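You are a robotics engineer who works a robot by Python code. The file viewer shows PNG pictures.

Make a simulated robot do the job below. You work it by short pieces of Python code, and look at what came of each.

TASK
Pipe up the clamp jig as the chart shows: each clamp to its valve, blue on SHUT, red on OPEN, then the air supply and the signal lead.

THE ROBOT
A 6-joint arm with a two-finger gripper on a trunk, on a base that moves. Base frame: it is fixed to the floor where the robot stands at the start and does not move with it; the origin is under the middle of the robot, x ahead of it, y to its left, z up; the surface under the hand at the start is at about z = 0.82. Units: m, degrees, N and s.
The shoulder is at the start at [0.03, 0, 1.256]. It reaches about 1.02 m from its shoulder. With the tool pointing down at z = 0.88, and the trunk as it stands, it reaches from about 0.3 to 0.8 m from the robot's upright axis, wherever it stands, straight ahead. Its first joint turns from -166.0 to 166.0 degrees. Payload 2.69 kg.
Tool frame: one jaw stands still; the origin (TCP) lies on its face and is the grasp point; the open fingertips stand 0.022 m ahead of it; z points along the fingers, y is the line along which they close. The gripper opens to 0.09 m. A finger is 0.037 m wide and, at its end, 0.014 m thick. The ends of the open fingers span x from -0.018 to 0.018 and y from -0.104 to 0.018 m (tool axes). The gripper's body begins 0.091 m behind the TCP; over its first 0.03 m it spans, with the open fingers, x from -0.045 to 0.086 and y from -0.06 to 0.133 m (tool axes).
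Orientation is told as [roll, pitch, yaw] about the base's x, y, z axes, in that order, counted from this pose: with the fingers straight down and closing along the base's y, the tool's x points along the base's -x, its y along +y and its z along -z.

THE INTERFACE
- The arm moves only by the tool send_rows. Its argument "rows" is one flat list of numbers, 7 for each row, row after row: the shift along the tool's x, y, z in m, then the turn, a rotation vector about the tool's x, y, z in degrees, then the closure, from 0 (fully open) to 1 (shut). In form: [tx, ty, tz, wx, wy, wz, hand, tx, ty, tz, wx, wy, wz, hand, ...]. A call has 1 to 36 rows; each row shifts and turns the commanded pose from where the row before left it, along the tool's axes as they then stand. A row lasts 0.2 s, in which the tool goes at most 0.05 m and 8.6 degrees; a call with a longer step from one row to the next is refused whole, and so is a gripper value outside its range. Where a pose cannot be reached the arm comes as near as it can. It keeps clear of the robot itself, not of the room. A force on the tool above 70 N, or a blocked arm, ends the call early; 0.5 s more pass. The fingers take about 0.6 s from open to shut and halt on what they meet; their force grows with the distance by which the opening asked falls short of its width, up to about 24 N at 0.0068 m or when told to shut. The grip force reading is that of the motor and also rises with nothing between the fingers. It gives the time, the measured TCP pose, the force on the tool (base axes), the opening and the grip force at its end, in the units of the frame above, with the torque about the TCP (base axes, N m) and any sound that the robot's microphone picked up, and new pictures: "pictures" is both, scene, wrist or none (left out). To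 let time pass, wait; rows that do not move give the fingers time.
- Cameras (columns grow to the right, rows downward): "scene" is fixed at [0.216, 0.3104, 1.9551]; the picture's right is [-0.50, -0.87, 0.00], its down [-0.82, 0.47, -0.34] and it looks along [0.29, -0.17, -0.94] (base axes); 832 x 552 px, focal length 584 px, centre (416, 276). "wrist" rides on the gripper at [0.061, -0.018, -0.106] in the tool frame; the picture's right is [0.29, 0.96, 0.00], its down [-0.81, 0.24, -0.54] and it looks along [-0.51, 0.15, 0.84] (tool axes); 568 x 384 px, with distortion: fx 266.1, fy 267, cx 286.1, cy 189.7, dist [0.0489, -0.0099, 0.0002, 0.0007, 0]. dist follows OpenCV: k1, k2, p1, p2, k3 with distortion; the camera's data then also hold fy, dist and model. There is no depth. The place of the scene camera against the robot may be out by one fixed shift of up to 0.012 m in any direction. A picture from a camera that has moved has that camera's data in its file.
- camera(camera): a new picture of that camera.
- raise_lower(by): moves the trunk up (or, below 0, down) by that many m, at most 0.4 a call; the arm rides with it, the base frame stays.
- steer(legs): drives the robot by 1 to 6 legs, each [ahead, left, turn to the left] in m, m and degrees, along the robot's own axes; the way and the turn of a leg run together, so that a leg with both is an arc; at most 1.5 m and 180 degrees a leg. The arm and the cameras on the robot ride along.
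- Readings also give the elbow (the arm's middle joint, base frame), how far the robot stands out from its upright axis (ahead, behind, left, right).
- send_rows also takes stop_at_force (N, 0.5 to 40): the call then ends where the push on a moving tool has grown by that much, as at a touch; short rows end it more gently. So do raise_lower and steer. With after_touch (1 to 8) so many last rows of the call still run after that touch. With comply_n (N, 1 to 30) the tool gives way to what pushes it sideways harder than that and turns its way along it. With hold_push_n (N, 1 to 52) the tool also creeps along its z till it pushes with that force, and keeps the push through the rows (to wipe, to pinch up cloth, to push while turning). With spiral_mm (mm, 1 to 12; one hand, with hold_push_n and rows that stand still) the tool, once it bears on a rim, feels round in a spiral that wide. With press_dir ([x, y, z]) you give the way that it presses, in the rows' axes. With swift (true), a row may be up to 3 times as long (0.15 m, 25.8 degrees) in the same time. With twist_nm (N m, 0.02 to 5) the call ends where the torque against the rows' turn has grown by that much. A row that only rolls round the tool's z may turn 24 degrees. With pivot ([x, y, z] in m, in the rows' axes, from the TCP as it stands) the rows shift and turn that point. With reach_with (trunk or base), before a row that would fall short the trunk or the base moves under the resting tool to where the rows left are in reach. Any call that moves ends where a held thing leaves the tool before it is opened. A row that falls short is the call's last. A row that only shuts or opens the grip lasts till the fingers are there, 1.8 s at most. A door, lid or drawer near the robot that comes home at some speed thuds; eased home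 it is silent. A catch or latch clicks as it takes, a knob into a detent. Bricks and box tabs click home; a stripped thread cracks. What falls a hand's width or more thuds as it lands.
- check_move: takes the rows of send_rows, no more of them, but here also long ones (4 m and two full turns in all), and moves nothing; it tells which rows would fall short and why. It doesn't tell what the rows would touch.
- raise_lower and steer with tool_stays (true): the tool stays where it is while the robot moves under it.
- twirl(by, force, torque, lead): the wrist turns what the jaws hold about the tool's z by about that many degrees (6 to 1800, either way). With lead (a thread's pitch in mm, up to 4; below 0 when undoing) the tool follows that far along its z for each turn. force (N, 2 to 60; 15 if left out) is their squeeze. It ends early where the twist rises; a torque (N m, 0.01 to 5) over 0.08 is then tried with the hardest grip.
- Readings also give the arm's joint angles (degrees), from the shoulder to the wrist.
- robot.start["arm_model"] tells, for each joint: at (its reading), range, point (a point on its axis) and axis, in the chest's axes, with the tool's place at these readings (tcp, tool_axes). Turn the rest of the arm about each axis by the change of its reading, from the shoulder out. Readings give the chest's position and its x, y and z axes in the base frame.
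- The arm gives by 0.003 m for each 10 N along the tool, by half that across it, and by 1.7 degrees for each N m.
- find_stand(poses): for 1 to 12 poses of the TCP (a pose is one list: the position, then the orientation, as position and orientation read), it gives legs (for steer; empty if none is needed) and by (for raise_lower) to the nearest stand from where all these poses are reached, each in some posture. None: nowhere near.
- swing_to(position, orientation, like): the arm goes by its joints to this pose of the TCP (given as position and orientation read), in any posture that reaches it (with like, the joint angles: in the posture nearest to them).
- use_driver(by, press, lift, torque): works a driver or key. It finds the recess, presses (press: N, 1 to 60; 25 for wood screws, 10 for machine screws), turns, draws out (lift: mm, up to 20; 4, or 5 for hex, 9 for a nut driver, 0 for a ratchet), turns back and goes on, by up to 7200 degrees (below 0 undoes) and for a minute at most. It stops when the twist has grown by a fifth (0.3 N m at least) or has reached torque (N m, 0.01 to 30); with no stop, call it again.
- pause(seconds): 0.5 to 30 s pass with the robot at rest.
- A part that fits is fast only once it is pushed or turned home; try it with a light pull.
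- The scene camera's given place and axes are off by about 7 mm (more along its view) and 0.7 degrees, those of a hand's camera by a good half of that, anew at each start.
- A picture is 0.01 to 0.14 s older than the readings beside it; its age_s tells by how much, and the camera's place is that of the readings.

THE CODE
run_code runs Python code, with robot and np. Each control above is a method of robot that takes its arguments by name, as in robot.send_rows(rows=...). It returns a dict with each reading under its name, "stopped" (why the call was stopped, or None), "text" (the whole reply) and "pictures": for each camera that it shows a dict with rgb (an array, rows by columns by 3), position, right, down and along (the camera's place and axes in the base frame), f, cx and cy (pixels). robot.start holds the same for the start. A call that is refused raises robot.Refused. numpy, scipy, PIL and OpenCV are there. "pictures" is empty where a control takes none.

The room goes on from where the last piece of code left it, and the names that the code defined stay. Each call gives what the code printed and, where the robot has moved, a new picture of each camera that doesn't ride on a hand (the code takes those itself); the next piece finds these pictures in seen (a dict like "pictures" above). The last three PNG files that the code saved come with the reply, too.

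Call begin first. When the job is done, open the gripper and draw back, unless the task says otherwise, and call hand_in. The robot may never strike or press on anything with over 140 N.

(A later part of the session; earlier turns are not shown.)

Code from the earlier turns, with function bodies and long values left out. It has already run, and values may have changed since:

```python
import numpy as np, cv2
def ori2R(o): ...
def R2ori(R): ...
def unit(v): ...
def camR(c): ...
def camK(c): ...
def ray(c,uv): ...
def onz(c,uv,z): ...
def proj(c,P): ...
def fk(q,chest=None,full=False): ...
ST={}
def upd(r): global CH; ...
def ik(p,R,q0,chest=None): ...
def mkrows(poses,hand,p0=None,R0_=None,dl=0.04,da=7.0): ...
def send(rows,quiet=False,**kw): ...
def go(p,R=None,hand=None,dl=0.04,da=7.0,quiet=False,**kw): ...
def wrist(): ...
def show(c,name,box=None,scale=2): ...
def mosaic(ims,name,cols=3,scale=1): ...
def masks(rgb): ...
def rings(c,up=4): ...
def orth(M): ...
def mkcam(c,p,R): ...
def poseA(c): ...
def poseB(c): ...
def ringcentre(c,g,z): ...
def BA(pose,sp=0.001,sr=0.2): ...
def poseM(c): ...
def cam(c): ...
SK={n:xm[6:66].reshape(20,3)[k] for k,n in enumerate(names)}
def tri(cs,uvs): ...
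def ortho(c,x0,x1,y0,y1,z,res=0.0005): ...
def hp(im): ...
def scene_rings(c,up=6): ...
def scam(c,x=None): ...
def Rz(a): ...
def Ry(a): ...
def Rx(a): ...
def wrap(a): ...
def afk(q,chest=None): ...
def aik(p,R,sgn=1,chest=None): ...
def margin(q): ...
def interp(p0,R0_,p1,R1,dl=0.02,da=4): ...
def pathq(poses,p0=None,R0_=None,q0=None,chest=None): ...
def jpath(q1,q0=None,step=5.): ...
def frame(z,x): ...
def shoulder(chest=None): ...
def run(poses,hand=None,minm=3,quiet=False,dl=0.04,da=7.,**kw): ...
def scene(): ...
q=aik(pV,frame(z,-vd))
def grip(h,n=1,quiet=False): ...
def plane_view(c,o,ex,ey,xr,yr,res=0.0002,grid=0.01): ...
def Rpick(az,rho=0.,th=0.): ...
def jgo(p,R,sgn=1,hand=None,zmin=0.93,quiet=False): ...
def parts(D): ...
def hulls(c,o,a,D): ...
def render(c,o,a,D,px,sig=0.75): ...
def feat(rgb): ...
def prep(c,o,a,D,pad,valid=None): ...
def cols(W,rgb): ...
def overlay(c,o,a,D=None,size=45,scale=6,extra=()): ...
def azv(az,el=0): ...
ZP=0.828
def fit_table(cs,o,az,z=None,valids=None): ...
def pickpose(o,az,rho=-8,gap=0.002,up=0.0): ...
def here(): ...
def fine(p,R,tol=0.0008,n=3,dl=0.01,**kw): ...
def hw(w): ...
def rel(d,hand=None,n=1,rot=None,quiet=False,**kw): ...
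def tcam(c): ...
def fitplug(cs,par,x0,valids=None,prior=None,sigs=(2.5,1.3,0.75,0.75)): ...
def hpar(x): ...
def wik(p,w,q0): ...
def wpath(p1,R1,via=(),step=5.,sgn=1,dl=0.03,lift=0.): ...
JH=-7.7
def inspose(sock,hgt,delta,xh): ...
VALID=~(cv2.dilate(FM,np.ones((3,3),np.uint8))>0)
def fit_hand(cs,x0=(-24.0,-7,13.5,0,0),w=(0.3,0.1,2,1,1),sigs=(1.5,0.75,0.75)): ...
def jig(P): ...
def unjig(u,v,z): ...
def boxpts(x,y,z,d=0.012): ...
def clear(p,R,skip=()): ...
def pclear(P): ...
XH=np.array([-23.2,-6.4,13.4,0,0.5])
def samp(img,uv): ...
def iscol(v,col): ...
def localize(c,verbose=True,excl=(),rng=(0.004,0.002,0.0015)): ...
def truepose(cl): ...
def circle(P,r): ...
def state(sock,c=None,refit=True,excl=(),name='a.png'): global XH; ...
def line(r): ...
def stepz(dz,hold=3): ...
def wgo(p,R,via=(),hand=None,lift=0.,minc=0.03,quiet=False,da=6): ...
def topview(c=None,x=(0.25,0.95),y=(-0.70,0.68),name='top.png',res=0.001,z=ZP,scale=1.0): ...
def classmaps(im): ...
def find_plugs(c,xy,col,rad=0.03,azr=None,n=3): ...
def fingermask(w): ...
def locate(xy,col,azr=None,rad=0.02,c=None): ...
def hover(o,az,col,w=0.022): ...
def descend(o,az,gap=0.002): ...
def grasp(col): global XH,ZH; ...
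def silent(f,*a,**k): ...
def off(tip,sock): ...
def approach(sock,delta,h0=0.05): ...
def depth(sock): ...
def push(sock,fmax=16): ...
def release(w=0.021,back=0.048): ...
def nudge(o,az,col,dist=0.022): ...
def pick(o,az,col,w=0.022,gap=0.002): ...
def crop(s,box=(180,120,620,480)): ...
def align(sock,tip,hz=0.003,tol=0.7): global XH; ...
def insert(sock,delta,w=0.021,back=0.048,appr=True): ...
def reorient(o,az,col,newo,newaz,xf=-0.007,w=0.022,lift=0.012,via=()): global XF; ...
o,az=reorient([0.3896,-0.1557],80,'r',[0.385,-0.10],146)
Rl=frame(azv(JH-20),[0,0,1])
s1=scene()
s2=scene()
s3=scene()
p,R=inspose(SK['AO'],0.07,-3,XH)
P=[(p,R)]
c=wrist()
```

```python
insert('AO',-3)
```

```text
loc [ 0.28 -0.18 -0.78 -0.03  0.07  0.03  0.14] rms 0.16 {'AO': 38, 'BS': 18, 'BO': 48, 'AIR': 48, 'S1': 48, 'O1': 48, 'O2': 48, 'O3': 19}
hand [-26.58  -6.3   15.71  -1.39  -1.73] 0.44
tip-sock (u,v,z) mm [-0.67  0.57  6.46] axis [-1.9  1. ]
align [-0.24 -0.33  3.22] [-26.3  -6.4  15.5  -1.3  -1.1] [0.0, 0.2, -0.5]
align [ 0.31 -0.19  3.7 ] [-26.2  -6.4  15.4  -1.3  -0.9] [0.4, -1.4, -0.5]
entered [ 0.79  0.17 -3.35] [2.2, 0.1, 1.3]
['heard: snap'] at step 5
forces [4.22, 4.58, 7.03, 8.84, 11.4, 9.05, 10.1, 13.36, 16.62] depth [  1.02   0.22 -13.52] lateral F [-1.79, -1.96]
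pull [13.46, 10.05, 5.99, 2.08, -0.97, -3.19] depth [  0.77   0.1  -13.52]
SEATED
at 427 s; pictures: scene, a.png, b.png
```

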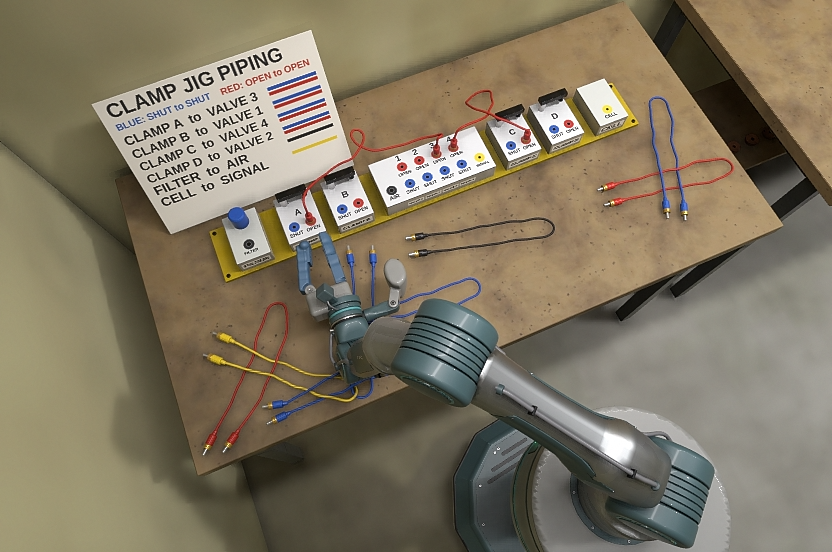

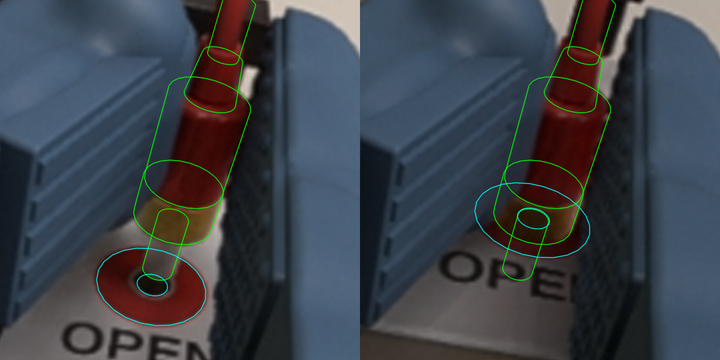

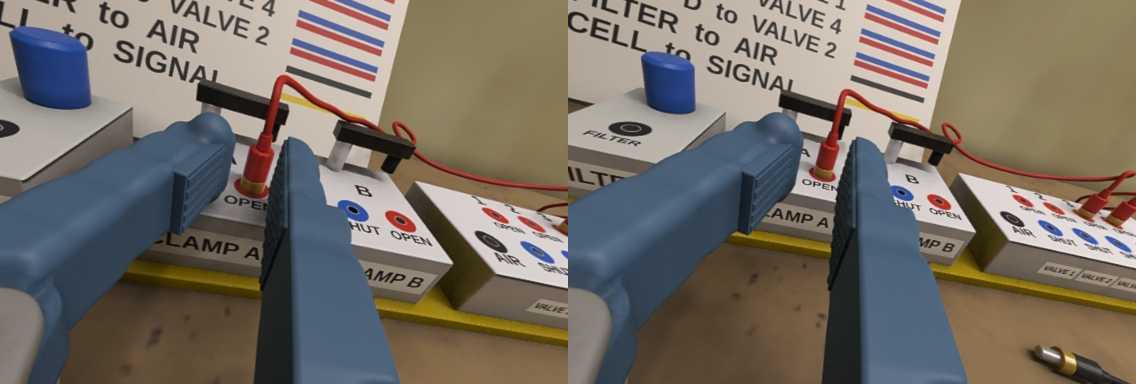

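```python
rel([-0.02,0.0,0.12],n=5,quiet=True)
wgo([0.53,-0.36,0.97],Rpick(77),via=[[0.55,0.0,1.10]],hand=hw(0.022))
c=wrist(); show(c,'b.png',scale=1.2)
pick([0.5377,-0.362],77,'r')
```

```text
t 436.2 p [0.5273, -0.3596, 0.9674] F [-0.2, -0.8, 0.0] T [0.0, 0.05, -0.02] w 0.0212 []
plug [ 0.5373 -0.3624  0.828 ] 77.9 score 1.78 cost 0.15
err before descent [ -0.5  -0.5 -15.1]
t 443.2 p [0.5234, -0.385, 0.8422] F [-0.6, 0.1, -1.1] T [-0.02, -0.02, 0.01] w 0.0212 ["stopped in row 12: the force on the tool changed by as much as was asked; the commanded pose now lies on the row's line, as far along as the tool got"]
touch height mm -0.1
t 444.3 p [0.5231, -0.3853, 0.8422] F [-0.6, -0.1, -0.1] T [0.0, 0.01, -0.06] w 0.0108 ['mean force: [-0.2, 0.16, -0.2]']
hand [-25.46  -5.94  13.05   0.53   0.02] 0.39 w 0.0108
at 446 s; pictures: scene, b.png, a.png
```

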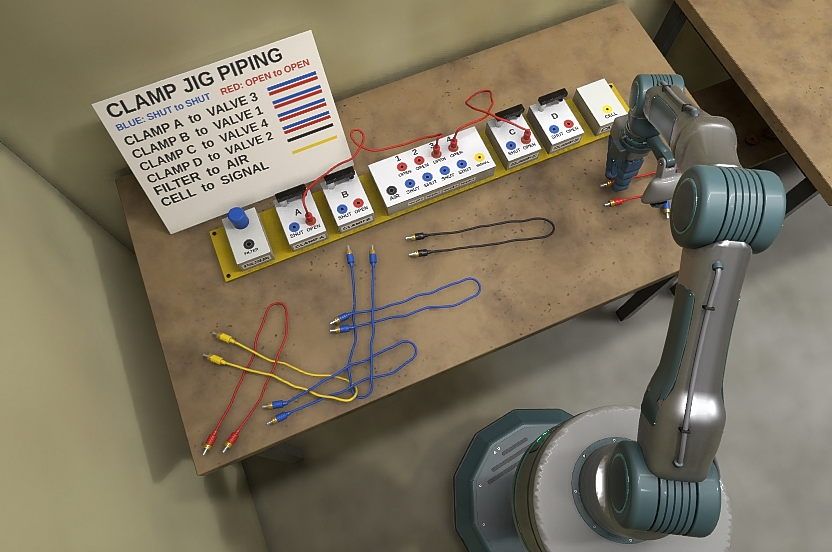

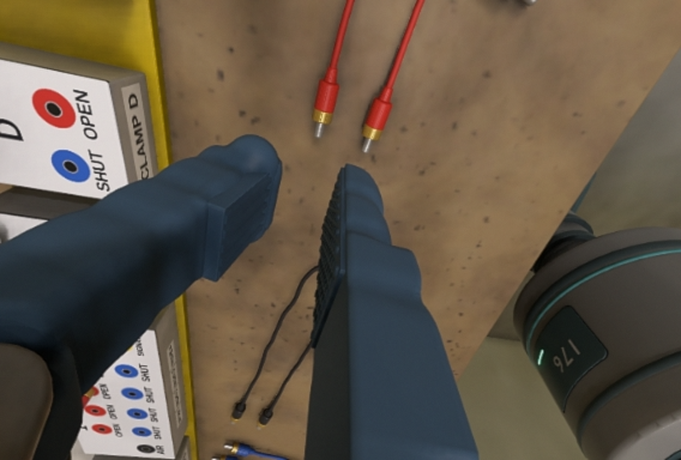

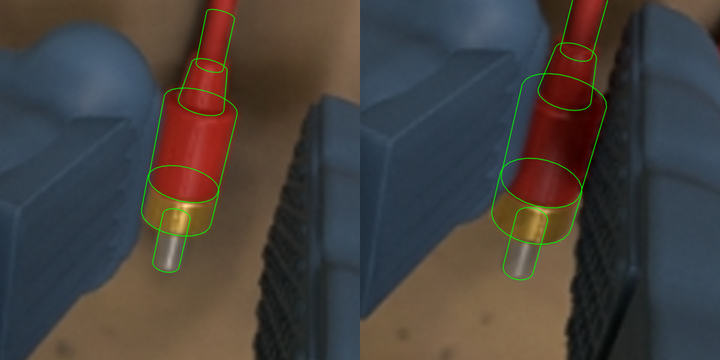

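```python
R=ST['R']; ss=[]; BX=(440,40,832,360)
for p in ([0.53,-0.30,0.95],[0.53,-0.22,1.04],[0.54,-0.15,1.13]):
    run([(np.array(p),R)],dl=0.012,quiet=True); ss.append(crop(scene(),BX))
mosaic(ss,'a.png',scale=1.2); show(wrist(),'b.png',scale=1)
```

```text
at 455 s; pictures: scene, a.png, b.png
```

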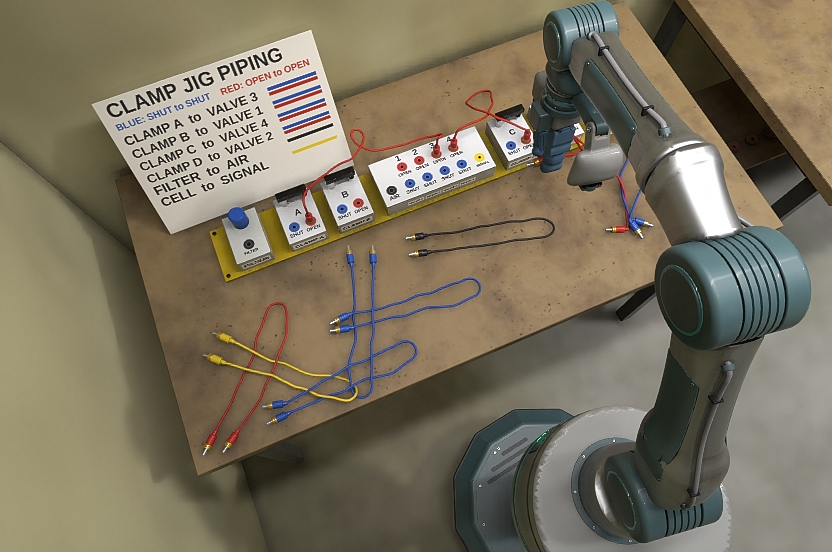

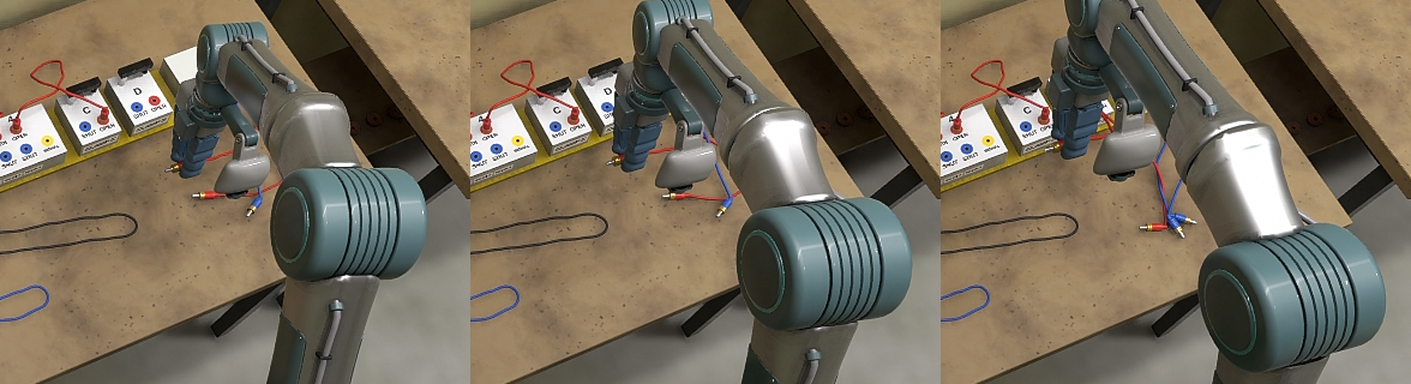

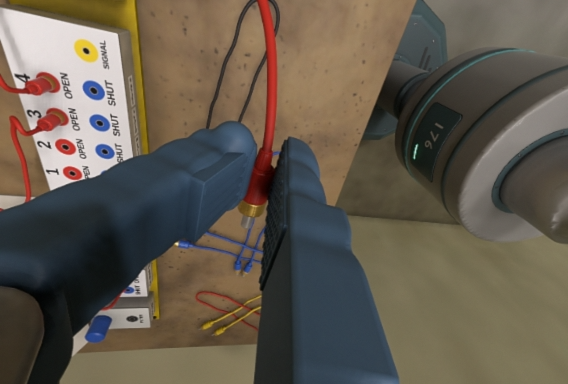

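```python
Rl=frame(azv(-45),[0,0,1]); ss=[]
wgo([0.54,-0.16,1.25],Rl,quiet=True); ss.append(crop(scene(),BX))
run([(np.array([0.54,-0.16,1.36]),Rl)],dl=0.01,quiet=True); ss.append(crop(scene(),BX))
run([(np.array([0.54,-0.16,1.47]),Rl)],dl=0.01); ss.append(crop(scene(),BX))
mosaic(ss,'a.png',scale=1.2); show(wrist(),'b.png',scale=1)
```

```text
t 466.8 p [0.5374, -0.1599, 1.4704] F [0.3, -1.5, -0.5] T [0.03, 0.0, -0.03] w 0.0108 []
at 467 s; pictures: scene, a.png, b.png
```

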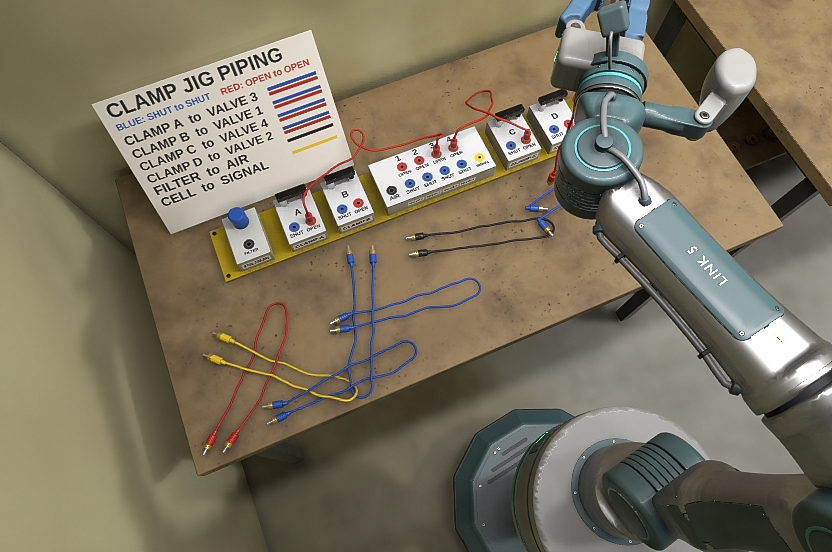

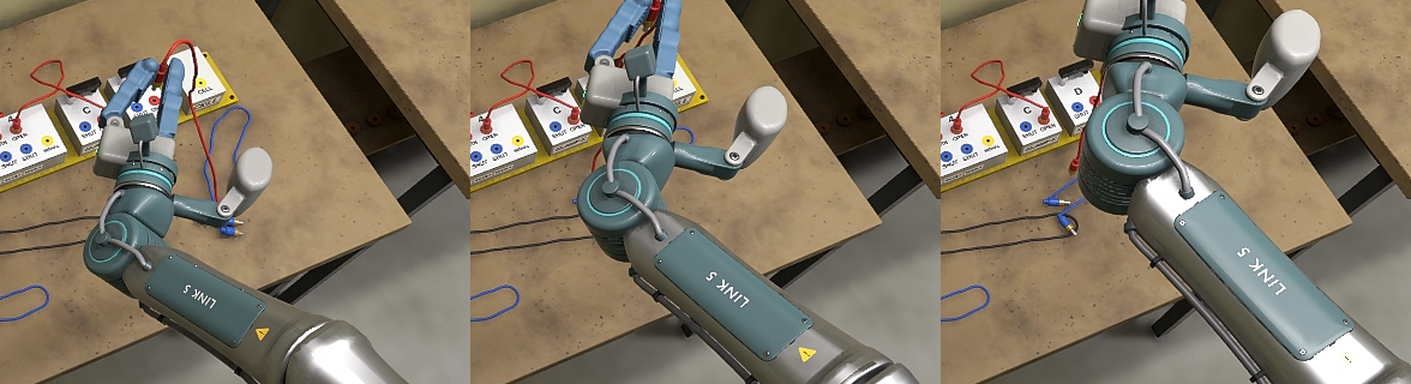

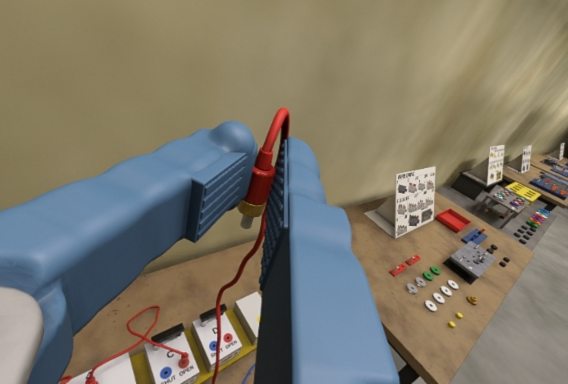

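```python
P=[(np.array([0.50,-0.12,1.50]),Rl),(np.array([0.47,0.0,1.50]),frame(azv(-35),[0,0,1]))]
print(pathq(P)[1]); run(P,dl=0.01); show(wrist(),'b.png',scale=1)
```

```text
39.88528582991225
t 471.8 p [0.4719, -0.0002, 1.4998] F [0.4, 0.5, -1.2] T [0.0, -0.03, -0.01] w 0.0108 []
at 472 s; pictures: scene, b.png
```

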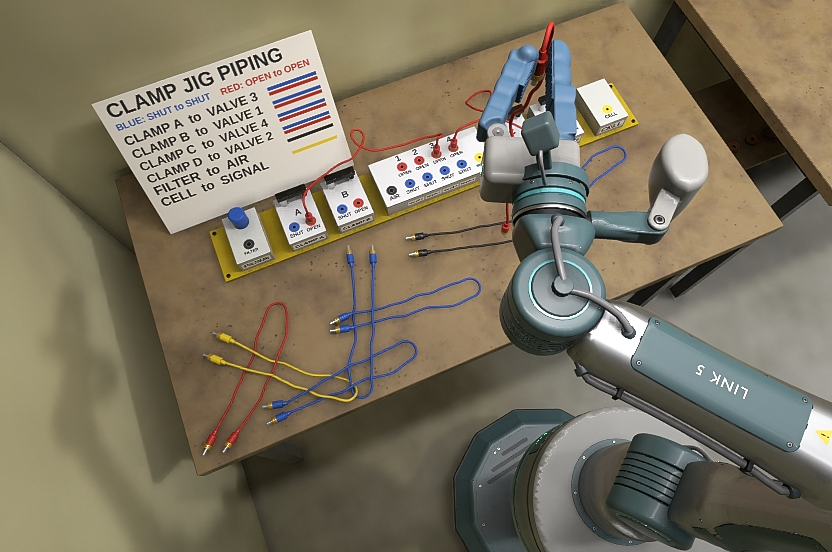

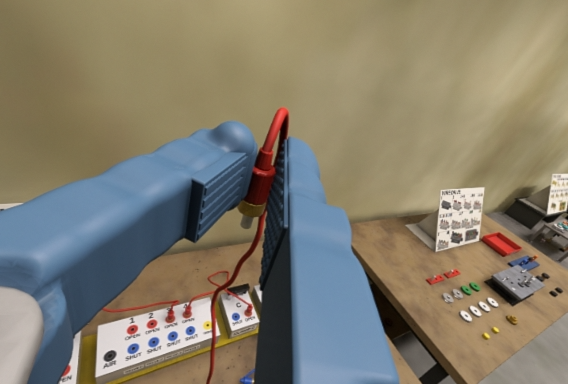

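```python
Rl=frame(azv(-38),[0,0,1])
P=[(np.array([0.43,-0.04,1.48]),Rl),(np.array([0.43,-0.04,1.36]),Rl)]
print(pathq(P)[1]); run(P,dl=0.012,quiet=True)
p,R=inspose(SK['O2'],0.09,-14,XH)
P=[(np.array([0.54,-0.04,1.24]),Rl),(p+[-0.04,0,0.06],R)]
print(pathq(P)[1]); run(P,dl=0.015); show(wrist(),'a.png',scale=1.3)
```

```text
14.653152414550448
13.224860119703749
t 484.8 p [0.7272, -0.0396, 1.048] F [0.2, -0.4, -0.8] T [-0.01, 0.01, 0.02] w 0.0108 []
at 485 s; pictures: scene, a.png
```

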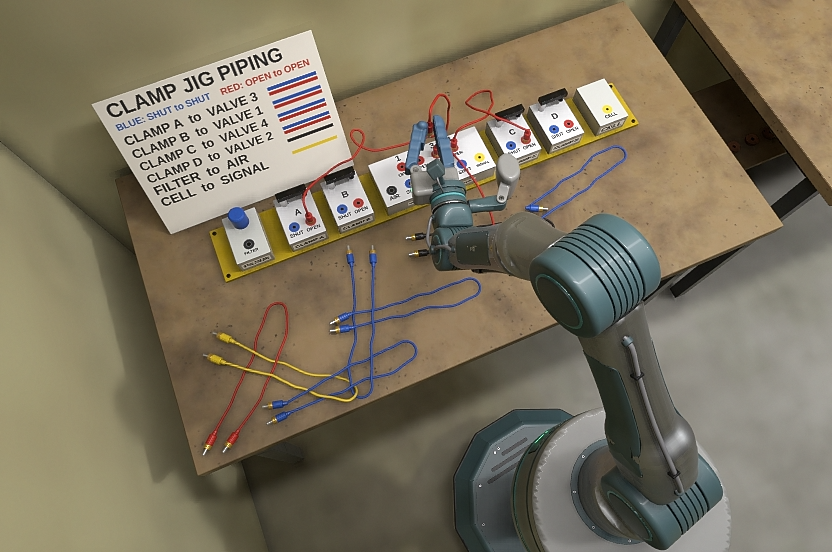

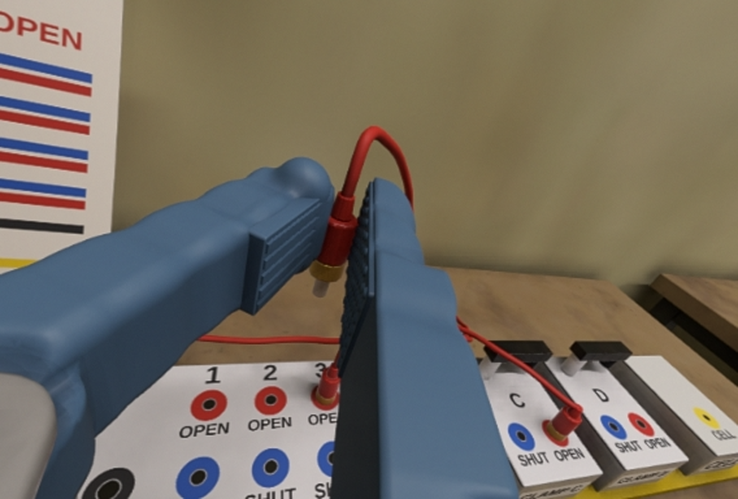

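```python
insert('O2',-14)
```

```text
loc [ 0.7   0.   -0.03  0.01  0.03  0.01  0.32] rms 0.29 {'S1': 48, 'S2': 28, 'S4': 28, 'O2': 42, 'O4': 15, 'SIG': 48, 'CS': 48, 'CO': 25}
hand [-25.48  -6.49  13.38  -0.72  -0.29] 0.34
tip-sock (u,v,z) mm [-0.49  0.15  8.77] axis [0.5 0.1]
align [-0.54  0.56  3.37] [-24.9  -6.6  12.8  -0.8   0.1] [0.7, -0.2, -0.4]
align [-0.1   0.03  4.  ] [-24.9  -6.6  12.8  -0.8  -0.1] [0.3, 0.1, 0.2]
entered [ 0.    0.32 -2.52] [-1.6, 1.6, 3.8]
['heard: snap'] at step 4
forces [3.21, 4.52, 8.14, 11.17, 9.0, 11.16, 14.74, 16.44] depth [  0.02   0.43 -11.59] lateral F [-5.48, 0.89]
pull [12.53, 8.9, 5.22, -0.39, -5.08] depth [ -0.14   0.36 -11.54]
SEATED
at 507 s; pictures: scene, a.png, b.png
```

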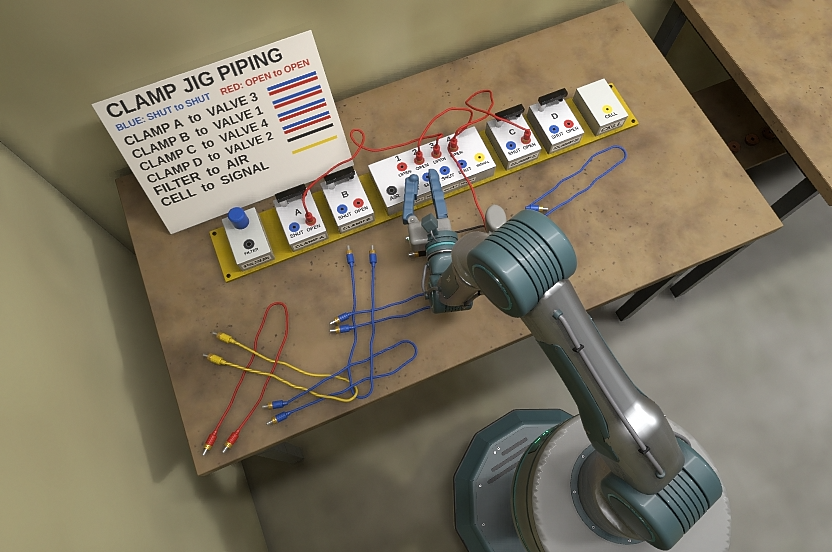

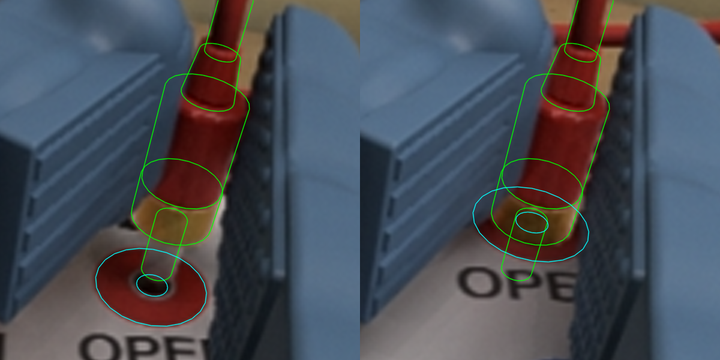

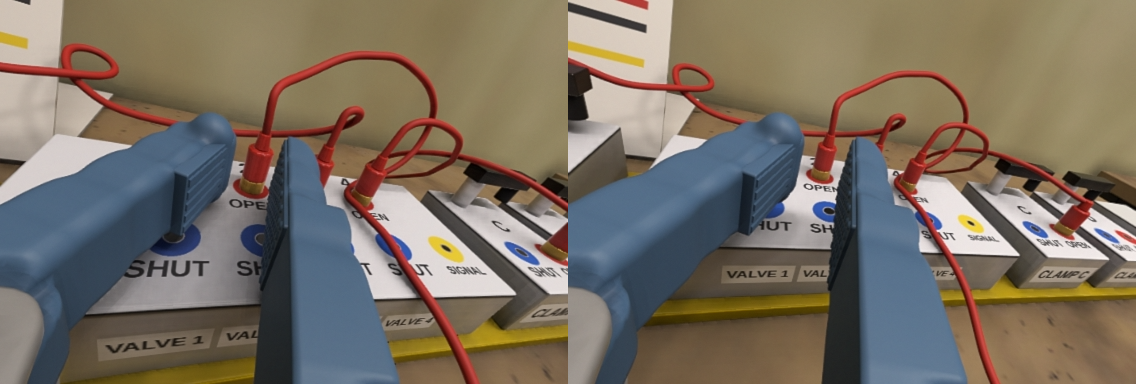

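```python
def park(p=(0.45,-0.42,1.05),az=-60):
    if abs(ST['R'][2,2])<0.5 and ST['p'][2]<0.99: run([(ST['p']+np.array([-0.02,0,0.12]),ST['R'])],quiet=True,dl=0.025)
    elif ST['p'][2]<0.99: run([(ST['p']+np.array([0,0,0.1]),ST['R'])],quiet=True)
    mid=(ST['p']+np.array(p))/2; mid[2]=1.12; mid[0]=min(max(mid[0],0.52),0.6)
    wgo(p,Rpick(az),via=[mid],hand=hw(0.03),quiet=True)
    return scene()
s=park(); topview(s,x=(0.28,0.95),y=(-0.5,0.3))
print(find_plugs(s,(0.45,-0.1),'r',0.13))
```

```text
[(array([ 0.4813, -0.0862,  0.828 ]), 168.0, 1.67), (array([ 0.4883, -0.0764,  0.828 ]), 126.0, 1.05), (array([ 0.4834, -0.0981,  0.828 ]), -150.0, 1.02)]
at 521 s; pictures: scene, top.png
```

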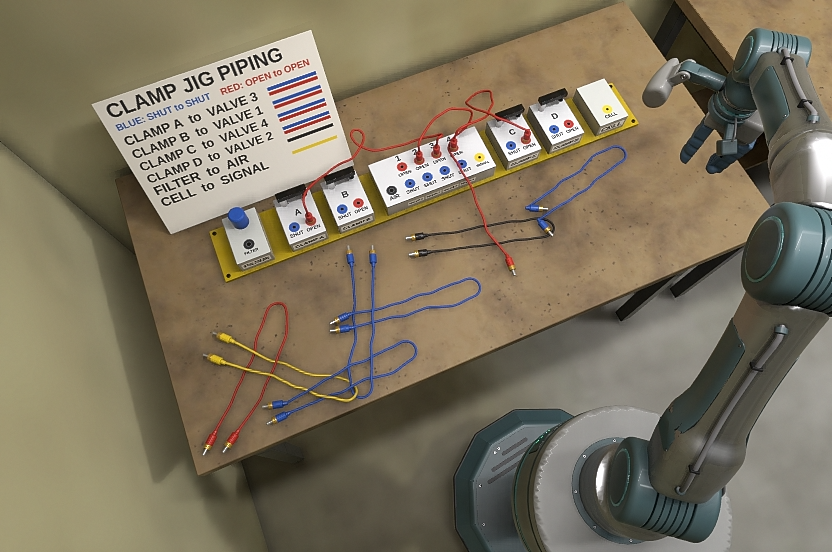

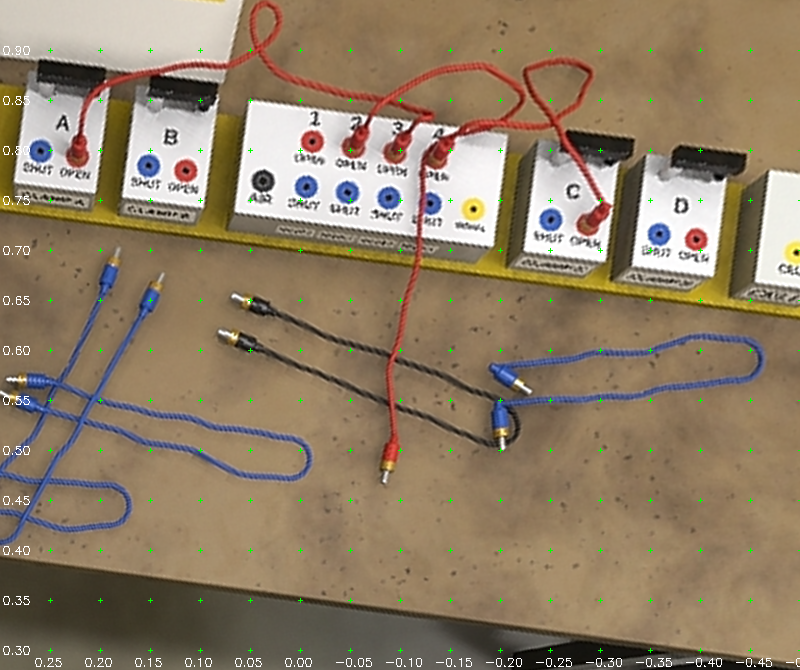

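```python
AZOFF=0
_pickpose=pickpose
def pickpose(o,az,rho=-8,gap=0.002,up=0.0):
    o2=np.array(o)-0.014*azv(az)+0.014*azv(az+AZOFF)
    return _pickpose(o2,az+AZOFF,rho,gap+0.022*np.sin(np.radians(abs(AZOFF))),up)
o=np.array([0.4813,-0.0862,ZP])
for a in (160,165,170): print([aik(*_pickpose(o,a,-8,0.002,up)).round(0) for up in (0,0.08)])
AZOFF=-9
try: pick(o,170,'r',w=0.025)
finally: AZOFF=0
print(ST['q'])
```

```text
[array([   8.,   33.,    0.,  115.,  -14.,   35., -156.]), array([   8.,   24.,    0.,  113.,  -11.,   45., -160.])]
[array([   7.,   33.,    0.,  115.,  -14.,   34., -160.]), array([   7.,   24.,    0.,  113.,  -12.,   44., -164.])]
[array([   7.,   32.,    0.,  116.,  -15.,   33., -165.]), array([   7.,   24.,    0.,  114.,  -12.,   43., -168.])]
plug [ 0.4797 -0.0853  0.828 ] 166.4 score 1.73 cost 0.24
err before descent [ -1.3  -0.5 -17.9]
t 540.7 p [0.4979, -0.1045, 0.8404] F [0.5, -0.4, 1.1] T [-0.05, -0.03, -0.04] w 0.0251 ["stopped in row 14: the force on the tool changed by as much as was asked; the commanded pose now lies on the row's line, as far along as the tool got"]
touch height mm -1.9
t 541.9 p [0.498, -0.1045, 0.8432] F [0.2, 0.2, 0.9] T [0.03, 0.01, 0.01] w 0.0101 ['mean force: [0.04, -0.17, 0.45]']
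hand [-23.3   -6.77  15.38  -0.86   1.61] 0.35 w 0.0101
[   8.7   29.9    0.   115.   -12.3   37.6 -156. ]
at 543 s; pictures: scene, a.png
```

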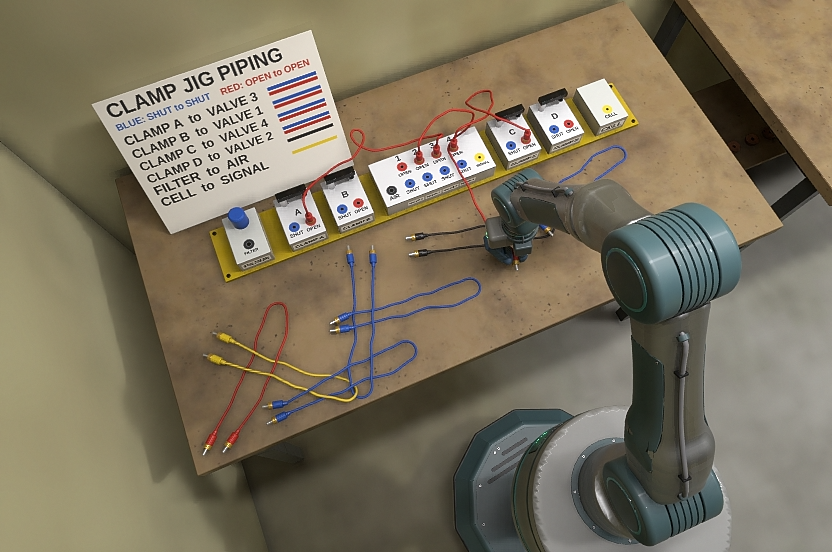

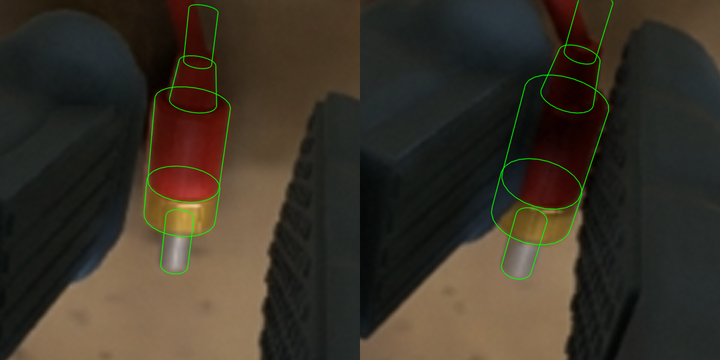

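```python
run([(ST['p']+[0.05,0.0,0.10],Rpick(150,-8))],quiet=True)
Rl=frame(azv(JH+18),[0,0,1])
wgo(unjig(-0.02,-0.12,0.38),Rl,via=[[0.60,-0.11,1.14]])
show(wrist(),'b.png',scale=1.2)
```

```text
t 561.4 p [0.7014, -0.1481, 1.2536] F [-0.2, 0.3, -1.0] T [-0.01, -0.03, 0.02] w 0.01 []
at 561 s; pictures: scene, b.png
```

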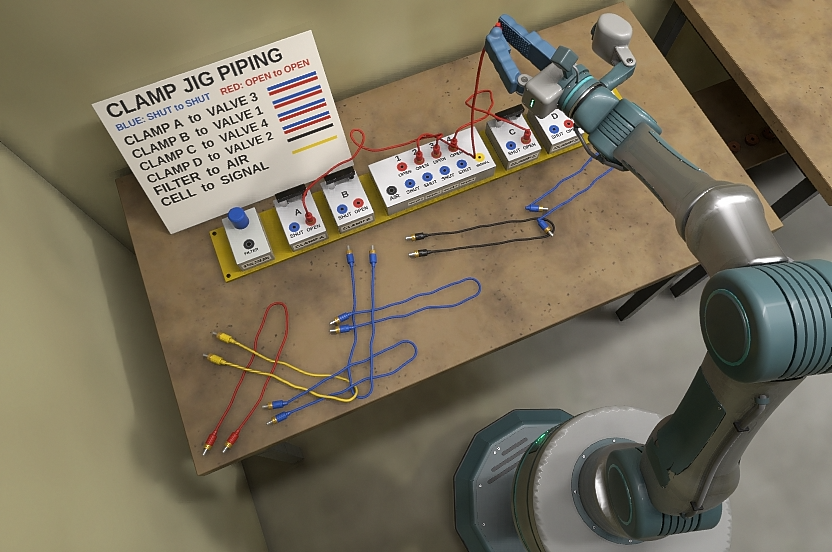

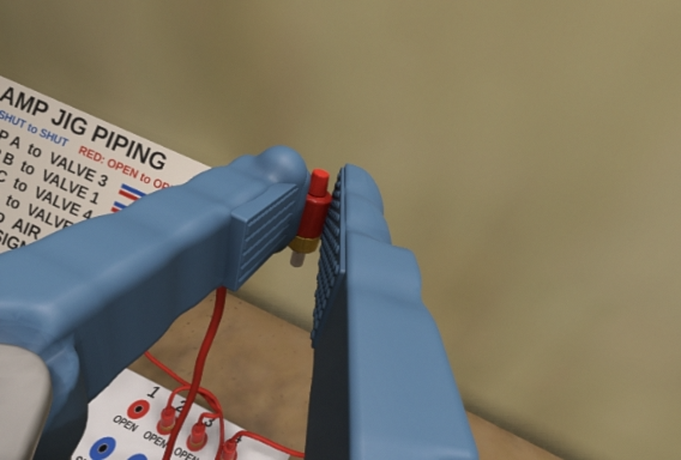

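```python
s0=scene()
P=[(unjig(0.06,-0.12,0.42),Rl)]; print(pathq(P)[1]); run(P,dl=0.01); s1=scene()
P=[(unjig(0.16,-0.15,0.39),Rl)]; print(pathq(P)[1]); run(P,dl=0.01); s2=scene()
mosaic([s['rgb'][50:190,390:550] for s in (s0,s1,s2)],'b.png',cols=3,scale=3.4)
```

```text
33.940823412474515
t 563.6 p [0.7782, -0.1585, 1.2944] F [0.0, -0.8, -0.7] T [0.03, -0.01, 0.02] w 0.01 []
31.414789610191086
t 567.2 p [0.876, -0.2019, 1.2595] F [-0.6, 0.6, -0.5] T [-0.03, 0.03, -0.04] w 0.01 []
at 567 s; pictures: scene, b.png
```

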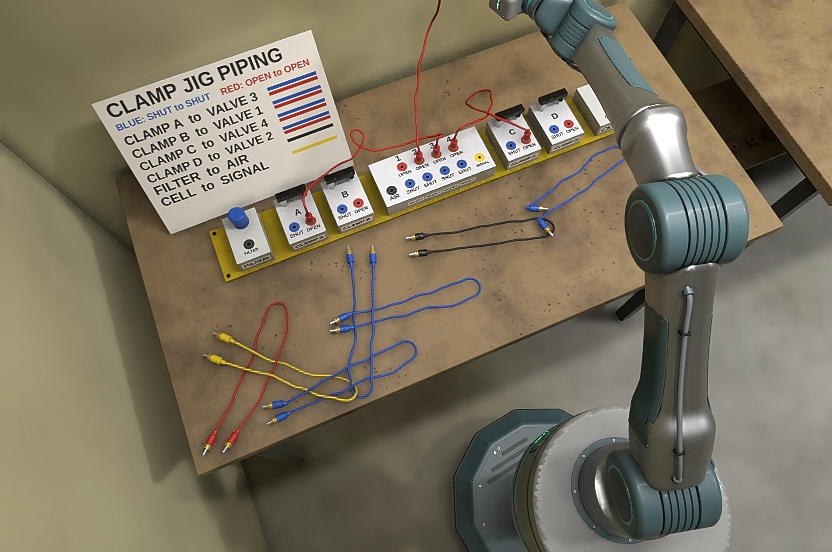

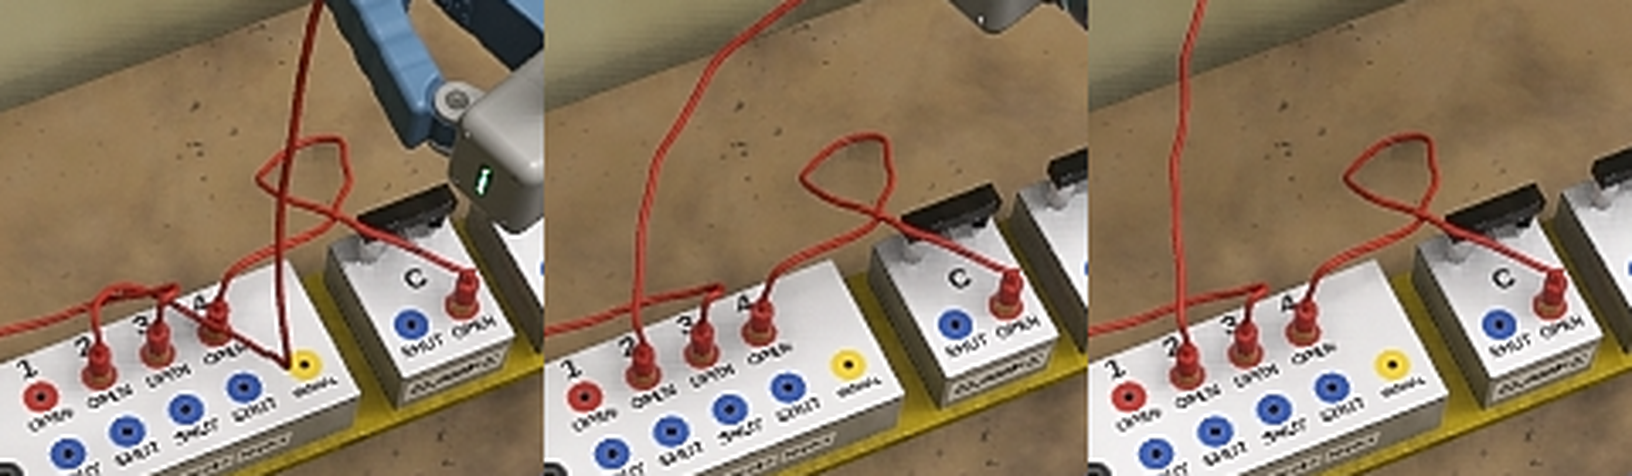

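```python
p,R=inspose(SK['DO'],0.08,0,XH)
P=[(unjig(0.16,-0.30,0.14),frame(azv(JH+5),[0,0,1]))]; print(pathq(P)[1],pclear(P)); run(P,dl=0.012)
P=[(unjig(0.04,-0.34,0.13),R),(p,R)]; print(pathq(P)[1],pclear(P)); run(P,dl=0.012)
show(wrist(),'a.png',scale=1.3)
```

```text
21.880374277512487 (np.float64(0.0569), ('side', 2))
t 573.0 p [0.8558, -0.3524, 1.0089] F [0.0, 0.5, 0.2] T [-0.01, -0.04, 0.0] w 0.01 []
18.023069648226993 (np.float64(0.0545), ('fing', 2))
t 576.9 p [0.6757, -0.3729, 0.9777] F [0.1, -0.4, -0.3] T [-0.01, 0.02, 0.02] w 0.01 []
at 577 s; pictures: scene, a.png
```

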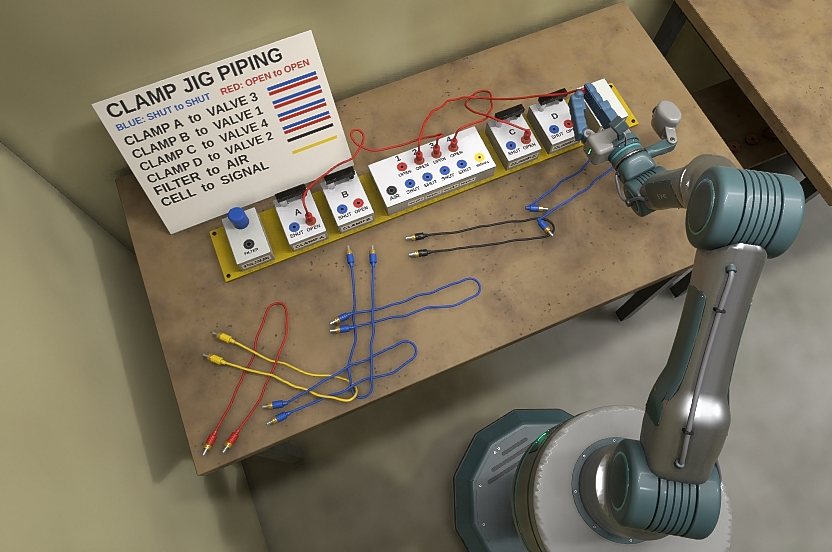

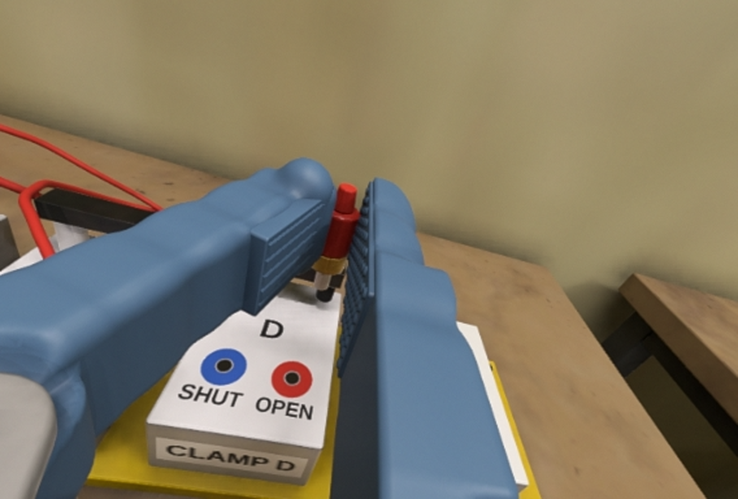

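```python
insert('DO',0)
```

```text
loc [-0.57 -0.09 -0.51 -0.07  0.02 -0.01  0.31] rms 0.34 {'CO': 35, 'DO': 37, 'CELL': 48}
hand [-24.9   -6.39  17.49  -1.2   -1.55] 0.51
tip-sock (u,v,z) mm [ 1.7  -0.29  5.14] axis [-1.4  0. ]
align [1.16 0.65 3.25] [-25.1  -6.4  17.6  -1.3  -2.2] [-0.5, -0.5, -0.1]
align [-1.91  0.26  3.46] [-25.   -6.5  16.3  -1.7  -7.5] [-0.2, -0.5, 0.5]
align [-0.34  0.28  3.71] [-25.   -6.5  16.3  -1.7  -7.5] [-0.2, -0.6, -0.5]
entered [-0.23  0.41 -3.6 ] [2.1, 0.1, 2.5]
['heard: snap'] at step 5
forces [3.43, 3.09, 5.71, 7.99, 10.98, 8.76, 9.85, 13.05, 15.51, 19.0] depth [ -0.05   0.18 -14.16] lateral F [-3.63, 3.55]
pull [16.4, 11.58, 6.79, 2.62, 0.01, -3.99] depth [ -0.26   0.27 -14.06]
SEATED
at 602 s; pictures: scene, a.png, b.png
```

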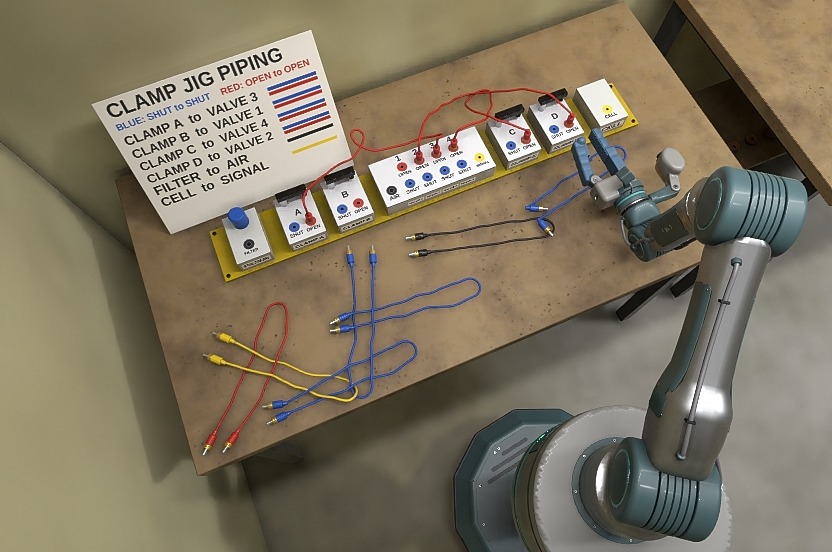

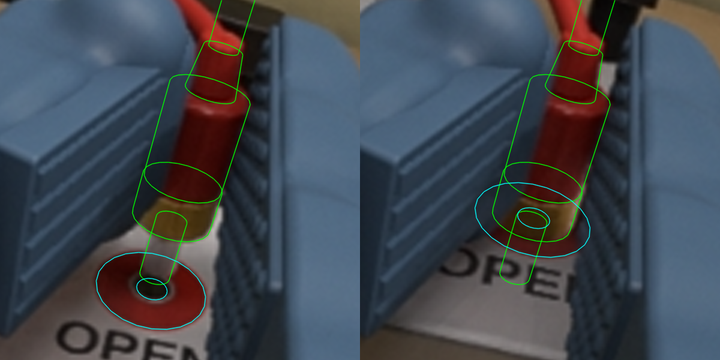

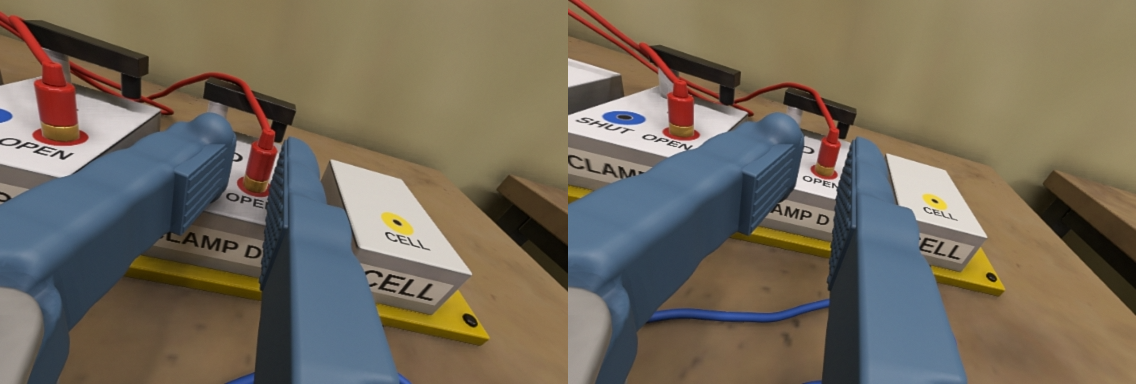

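```python
Ux,Uy=np.meshgrid(np.arange(568),np.arange(384))
LEFT=(Ux<247+(215-Uy)*0.28)
def validmask():
    sh=int(np.ceil(max(0,(0.0109-ST['r']['width'])*2200)+0.5))
    inv=(~VALID)&LEFT
    for k in range(1,sh+1): inv=inv|np.roll((~VALID)&LEFT,k,1)
    return VALID&~inv
def fit_hand(cs,x0=(-24.5,-6.5,13.5,0,0),w=(0.3,0.3,2,1.5,3),sigs=(1.5,0.75,0.75)):
    x0=np.array(x0,float)
    return fitplug([tcam(c) for c in cs],hpar,x0,prior=lambda x:(x-x0)*np.array(w),valids=[validmask()]*len(cs),sigs=sigs)
s=scene(); f=find_plugs(s,(0.46,0.59),'r',0.05); print(f)
for o,az,_ in f[:2]:
    for rho in (-8,-4):
        print(rho,[None if (q:=aik(*pickpose(o,az,rho,0.004,up))) is None else q.round(0) for up in (0,0.08,0.15)])
topview(s,x=(0.35,0.8),y=(-0.05,0.68),res=0.0007)
```

```text
[(array([0.4582, 0.5693, 0.828 ]), 120.0, 1.64), (array([0.475 , 0.6043, 0.828 ]), 126.0, 1.54), (array([0.4701, 0.5714, 0.828 ]), 72.0, 1.08)]
-8 [array([-51.,  62.,   0.,  55.,   3.,  71., -70.]), array([-51.,  57.,   0.,  52.,   3.,  78., -70.]), array([-51.,  54.,   0.,  46.,   3.,  87., -69.])]
-4 [array([-51.,  59.,   0.,  61.,   1.,  64., -69.]), array([-51.,  53.,   0.,  59.,   1.,  72., -69.]), array([-51.,  51.,   0.,  53.,   1.,  80., -69.])]
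-8 [array([-52.,  72.,   0.,  34.,   2.,  82., -75.]), array([-52.,  69.,   0.,  28.,   2.,  91., -74.]), None]
-4 [array([-52.,  67.,   0.,  44.,   1.,  73., -74.]), array([-52.,  63.,   0.,  40.,   1.,  81., -74.]), array([-52.,  62.,   0.,  31.,   1.,  91., -74.])]
at 602 s; pictures: top.png
```

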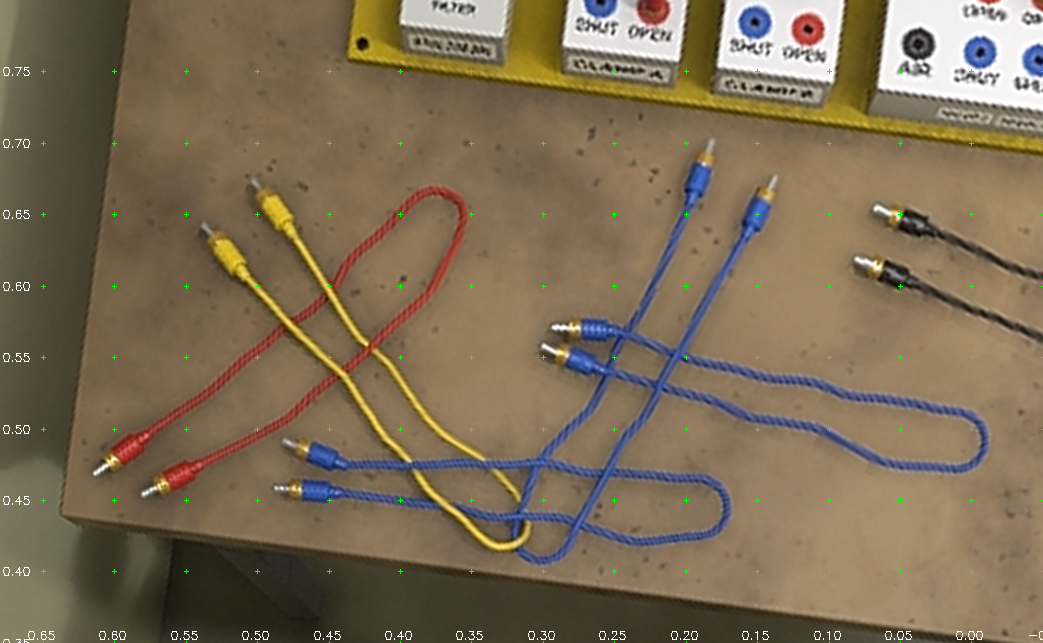

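```python
run([(ST['p']+np.array([-0.02,0,0.12]),ST['R'])],quiet=True,dl=0.025)
wgo([0.47,0.45,1.0],Rpick(120),via=[[0.56,-0.1,1.12],[0.52,0.25,1.08]],hand=hw(0.022),quiet=True)
RHO=-7
pick([0.475,0.6043],127,'r'); RHO=-8; print(ST['q'])
```

```text
plug [0.4755 0.6043 0.828 ] 125.8 score 1.76 cost 0.22
err before descent [  0.7   0.9 -17.4]
t 624.4 p [0.4842, 0.5809, 0.8435] F [0.2, -1.0, 0.4] T [0.0, 0.0, -0.01] w 0.0219 ["stopped in row 15: the force on the tool changed by as much as was asked; the commanded pose now lies on the row's line, as far along as the tool got"]
touch height mm 1.2
t 625.6 p [0.4842, 0.5813, 0.8437] F [0.1, -0.7, 0.8] T [0.0, 0.0, -0.03] w 0.0108 ['mean force: [0.06, 0.02, -0.16]']
hand [-23.85  -6.98  12.97  -1.04   1.76] 0.22 w 0.0108
[-51.4  66.9   0.   40.2   1.9  79.2 -75. ]
at 627 s; pictures: scene, a.png
```

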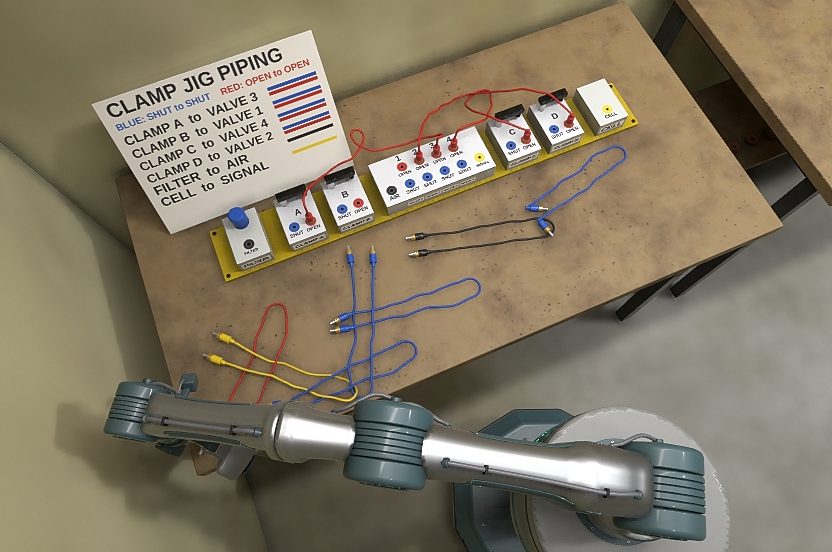

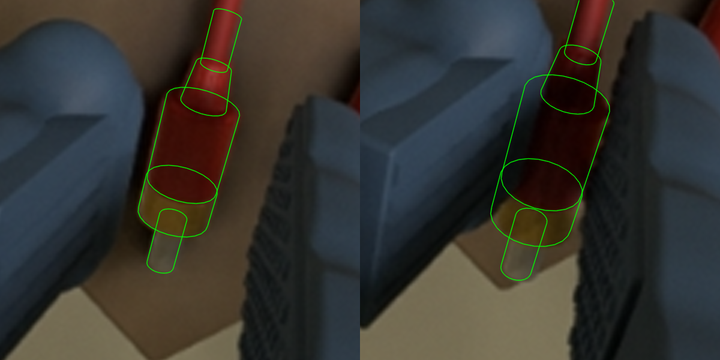

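```python
R=Rpick(126,0); ss=[]; BX=(100,220,460,520)
for p in ([0.47,0.54,0.95],[0.47,0.48,1.04],[0.47,0.42,1.13]):
    run([(np.array(p),R)],dl=0.01,quiet=True); ss.append(crop(scene(),BX))
mosaic(ss,'a.png',scale=1.3); show(wrist(),'b.png',scale=1)
```

```text
at 638 s; pictures: scene, a.png, b.png
```

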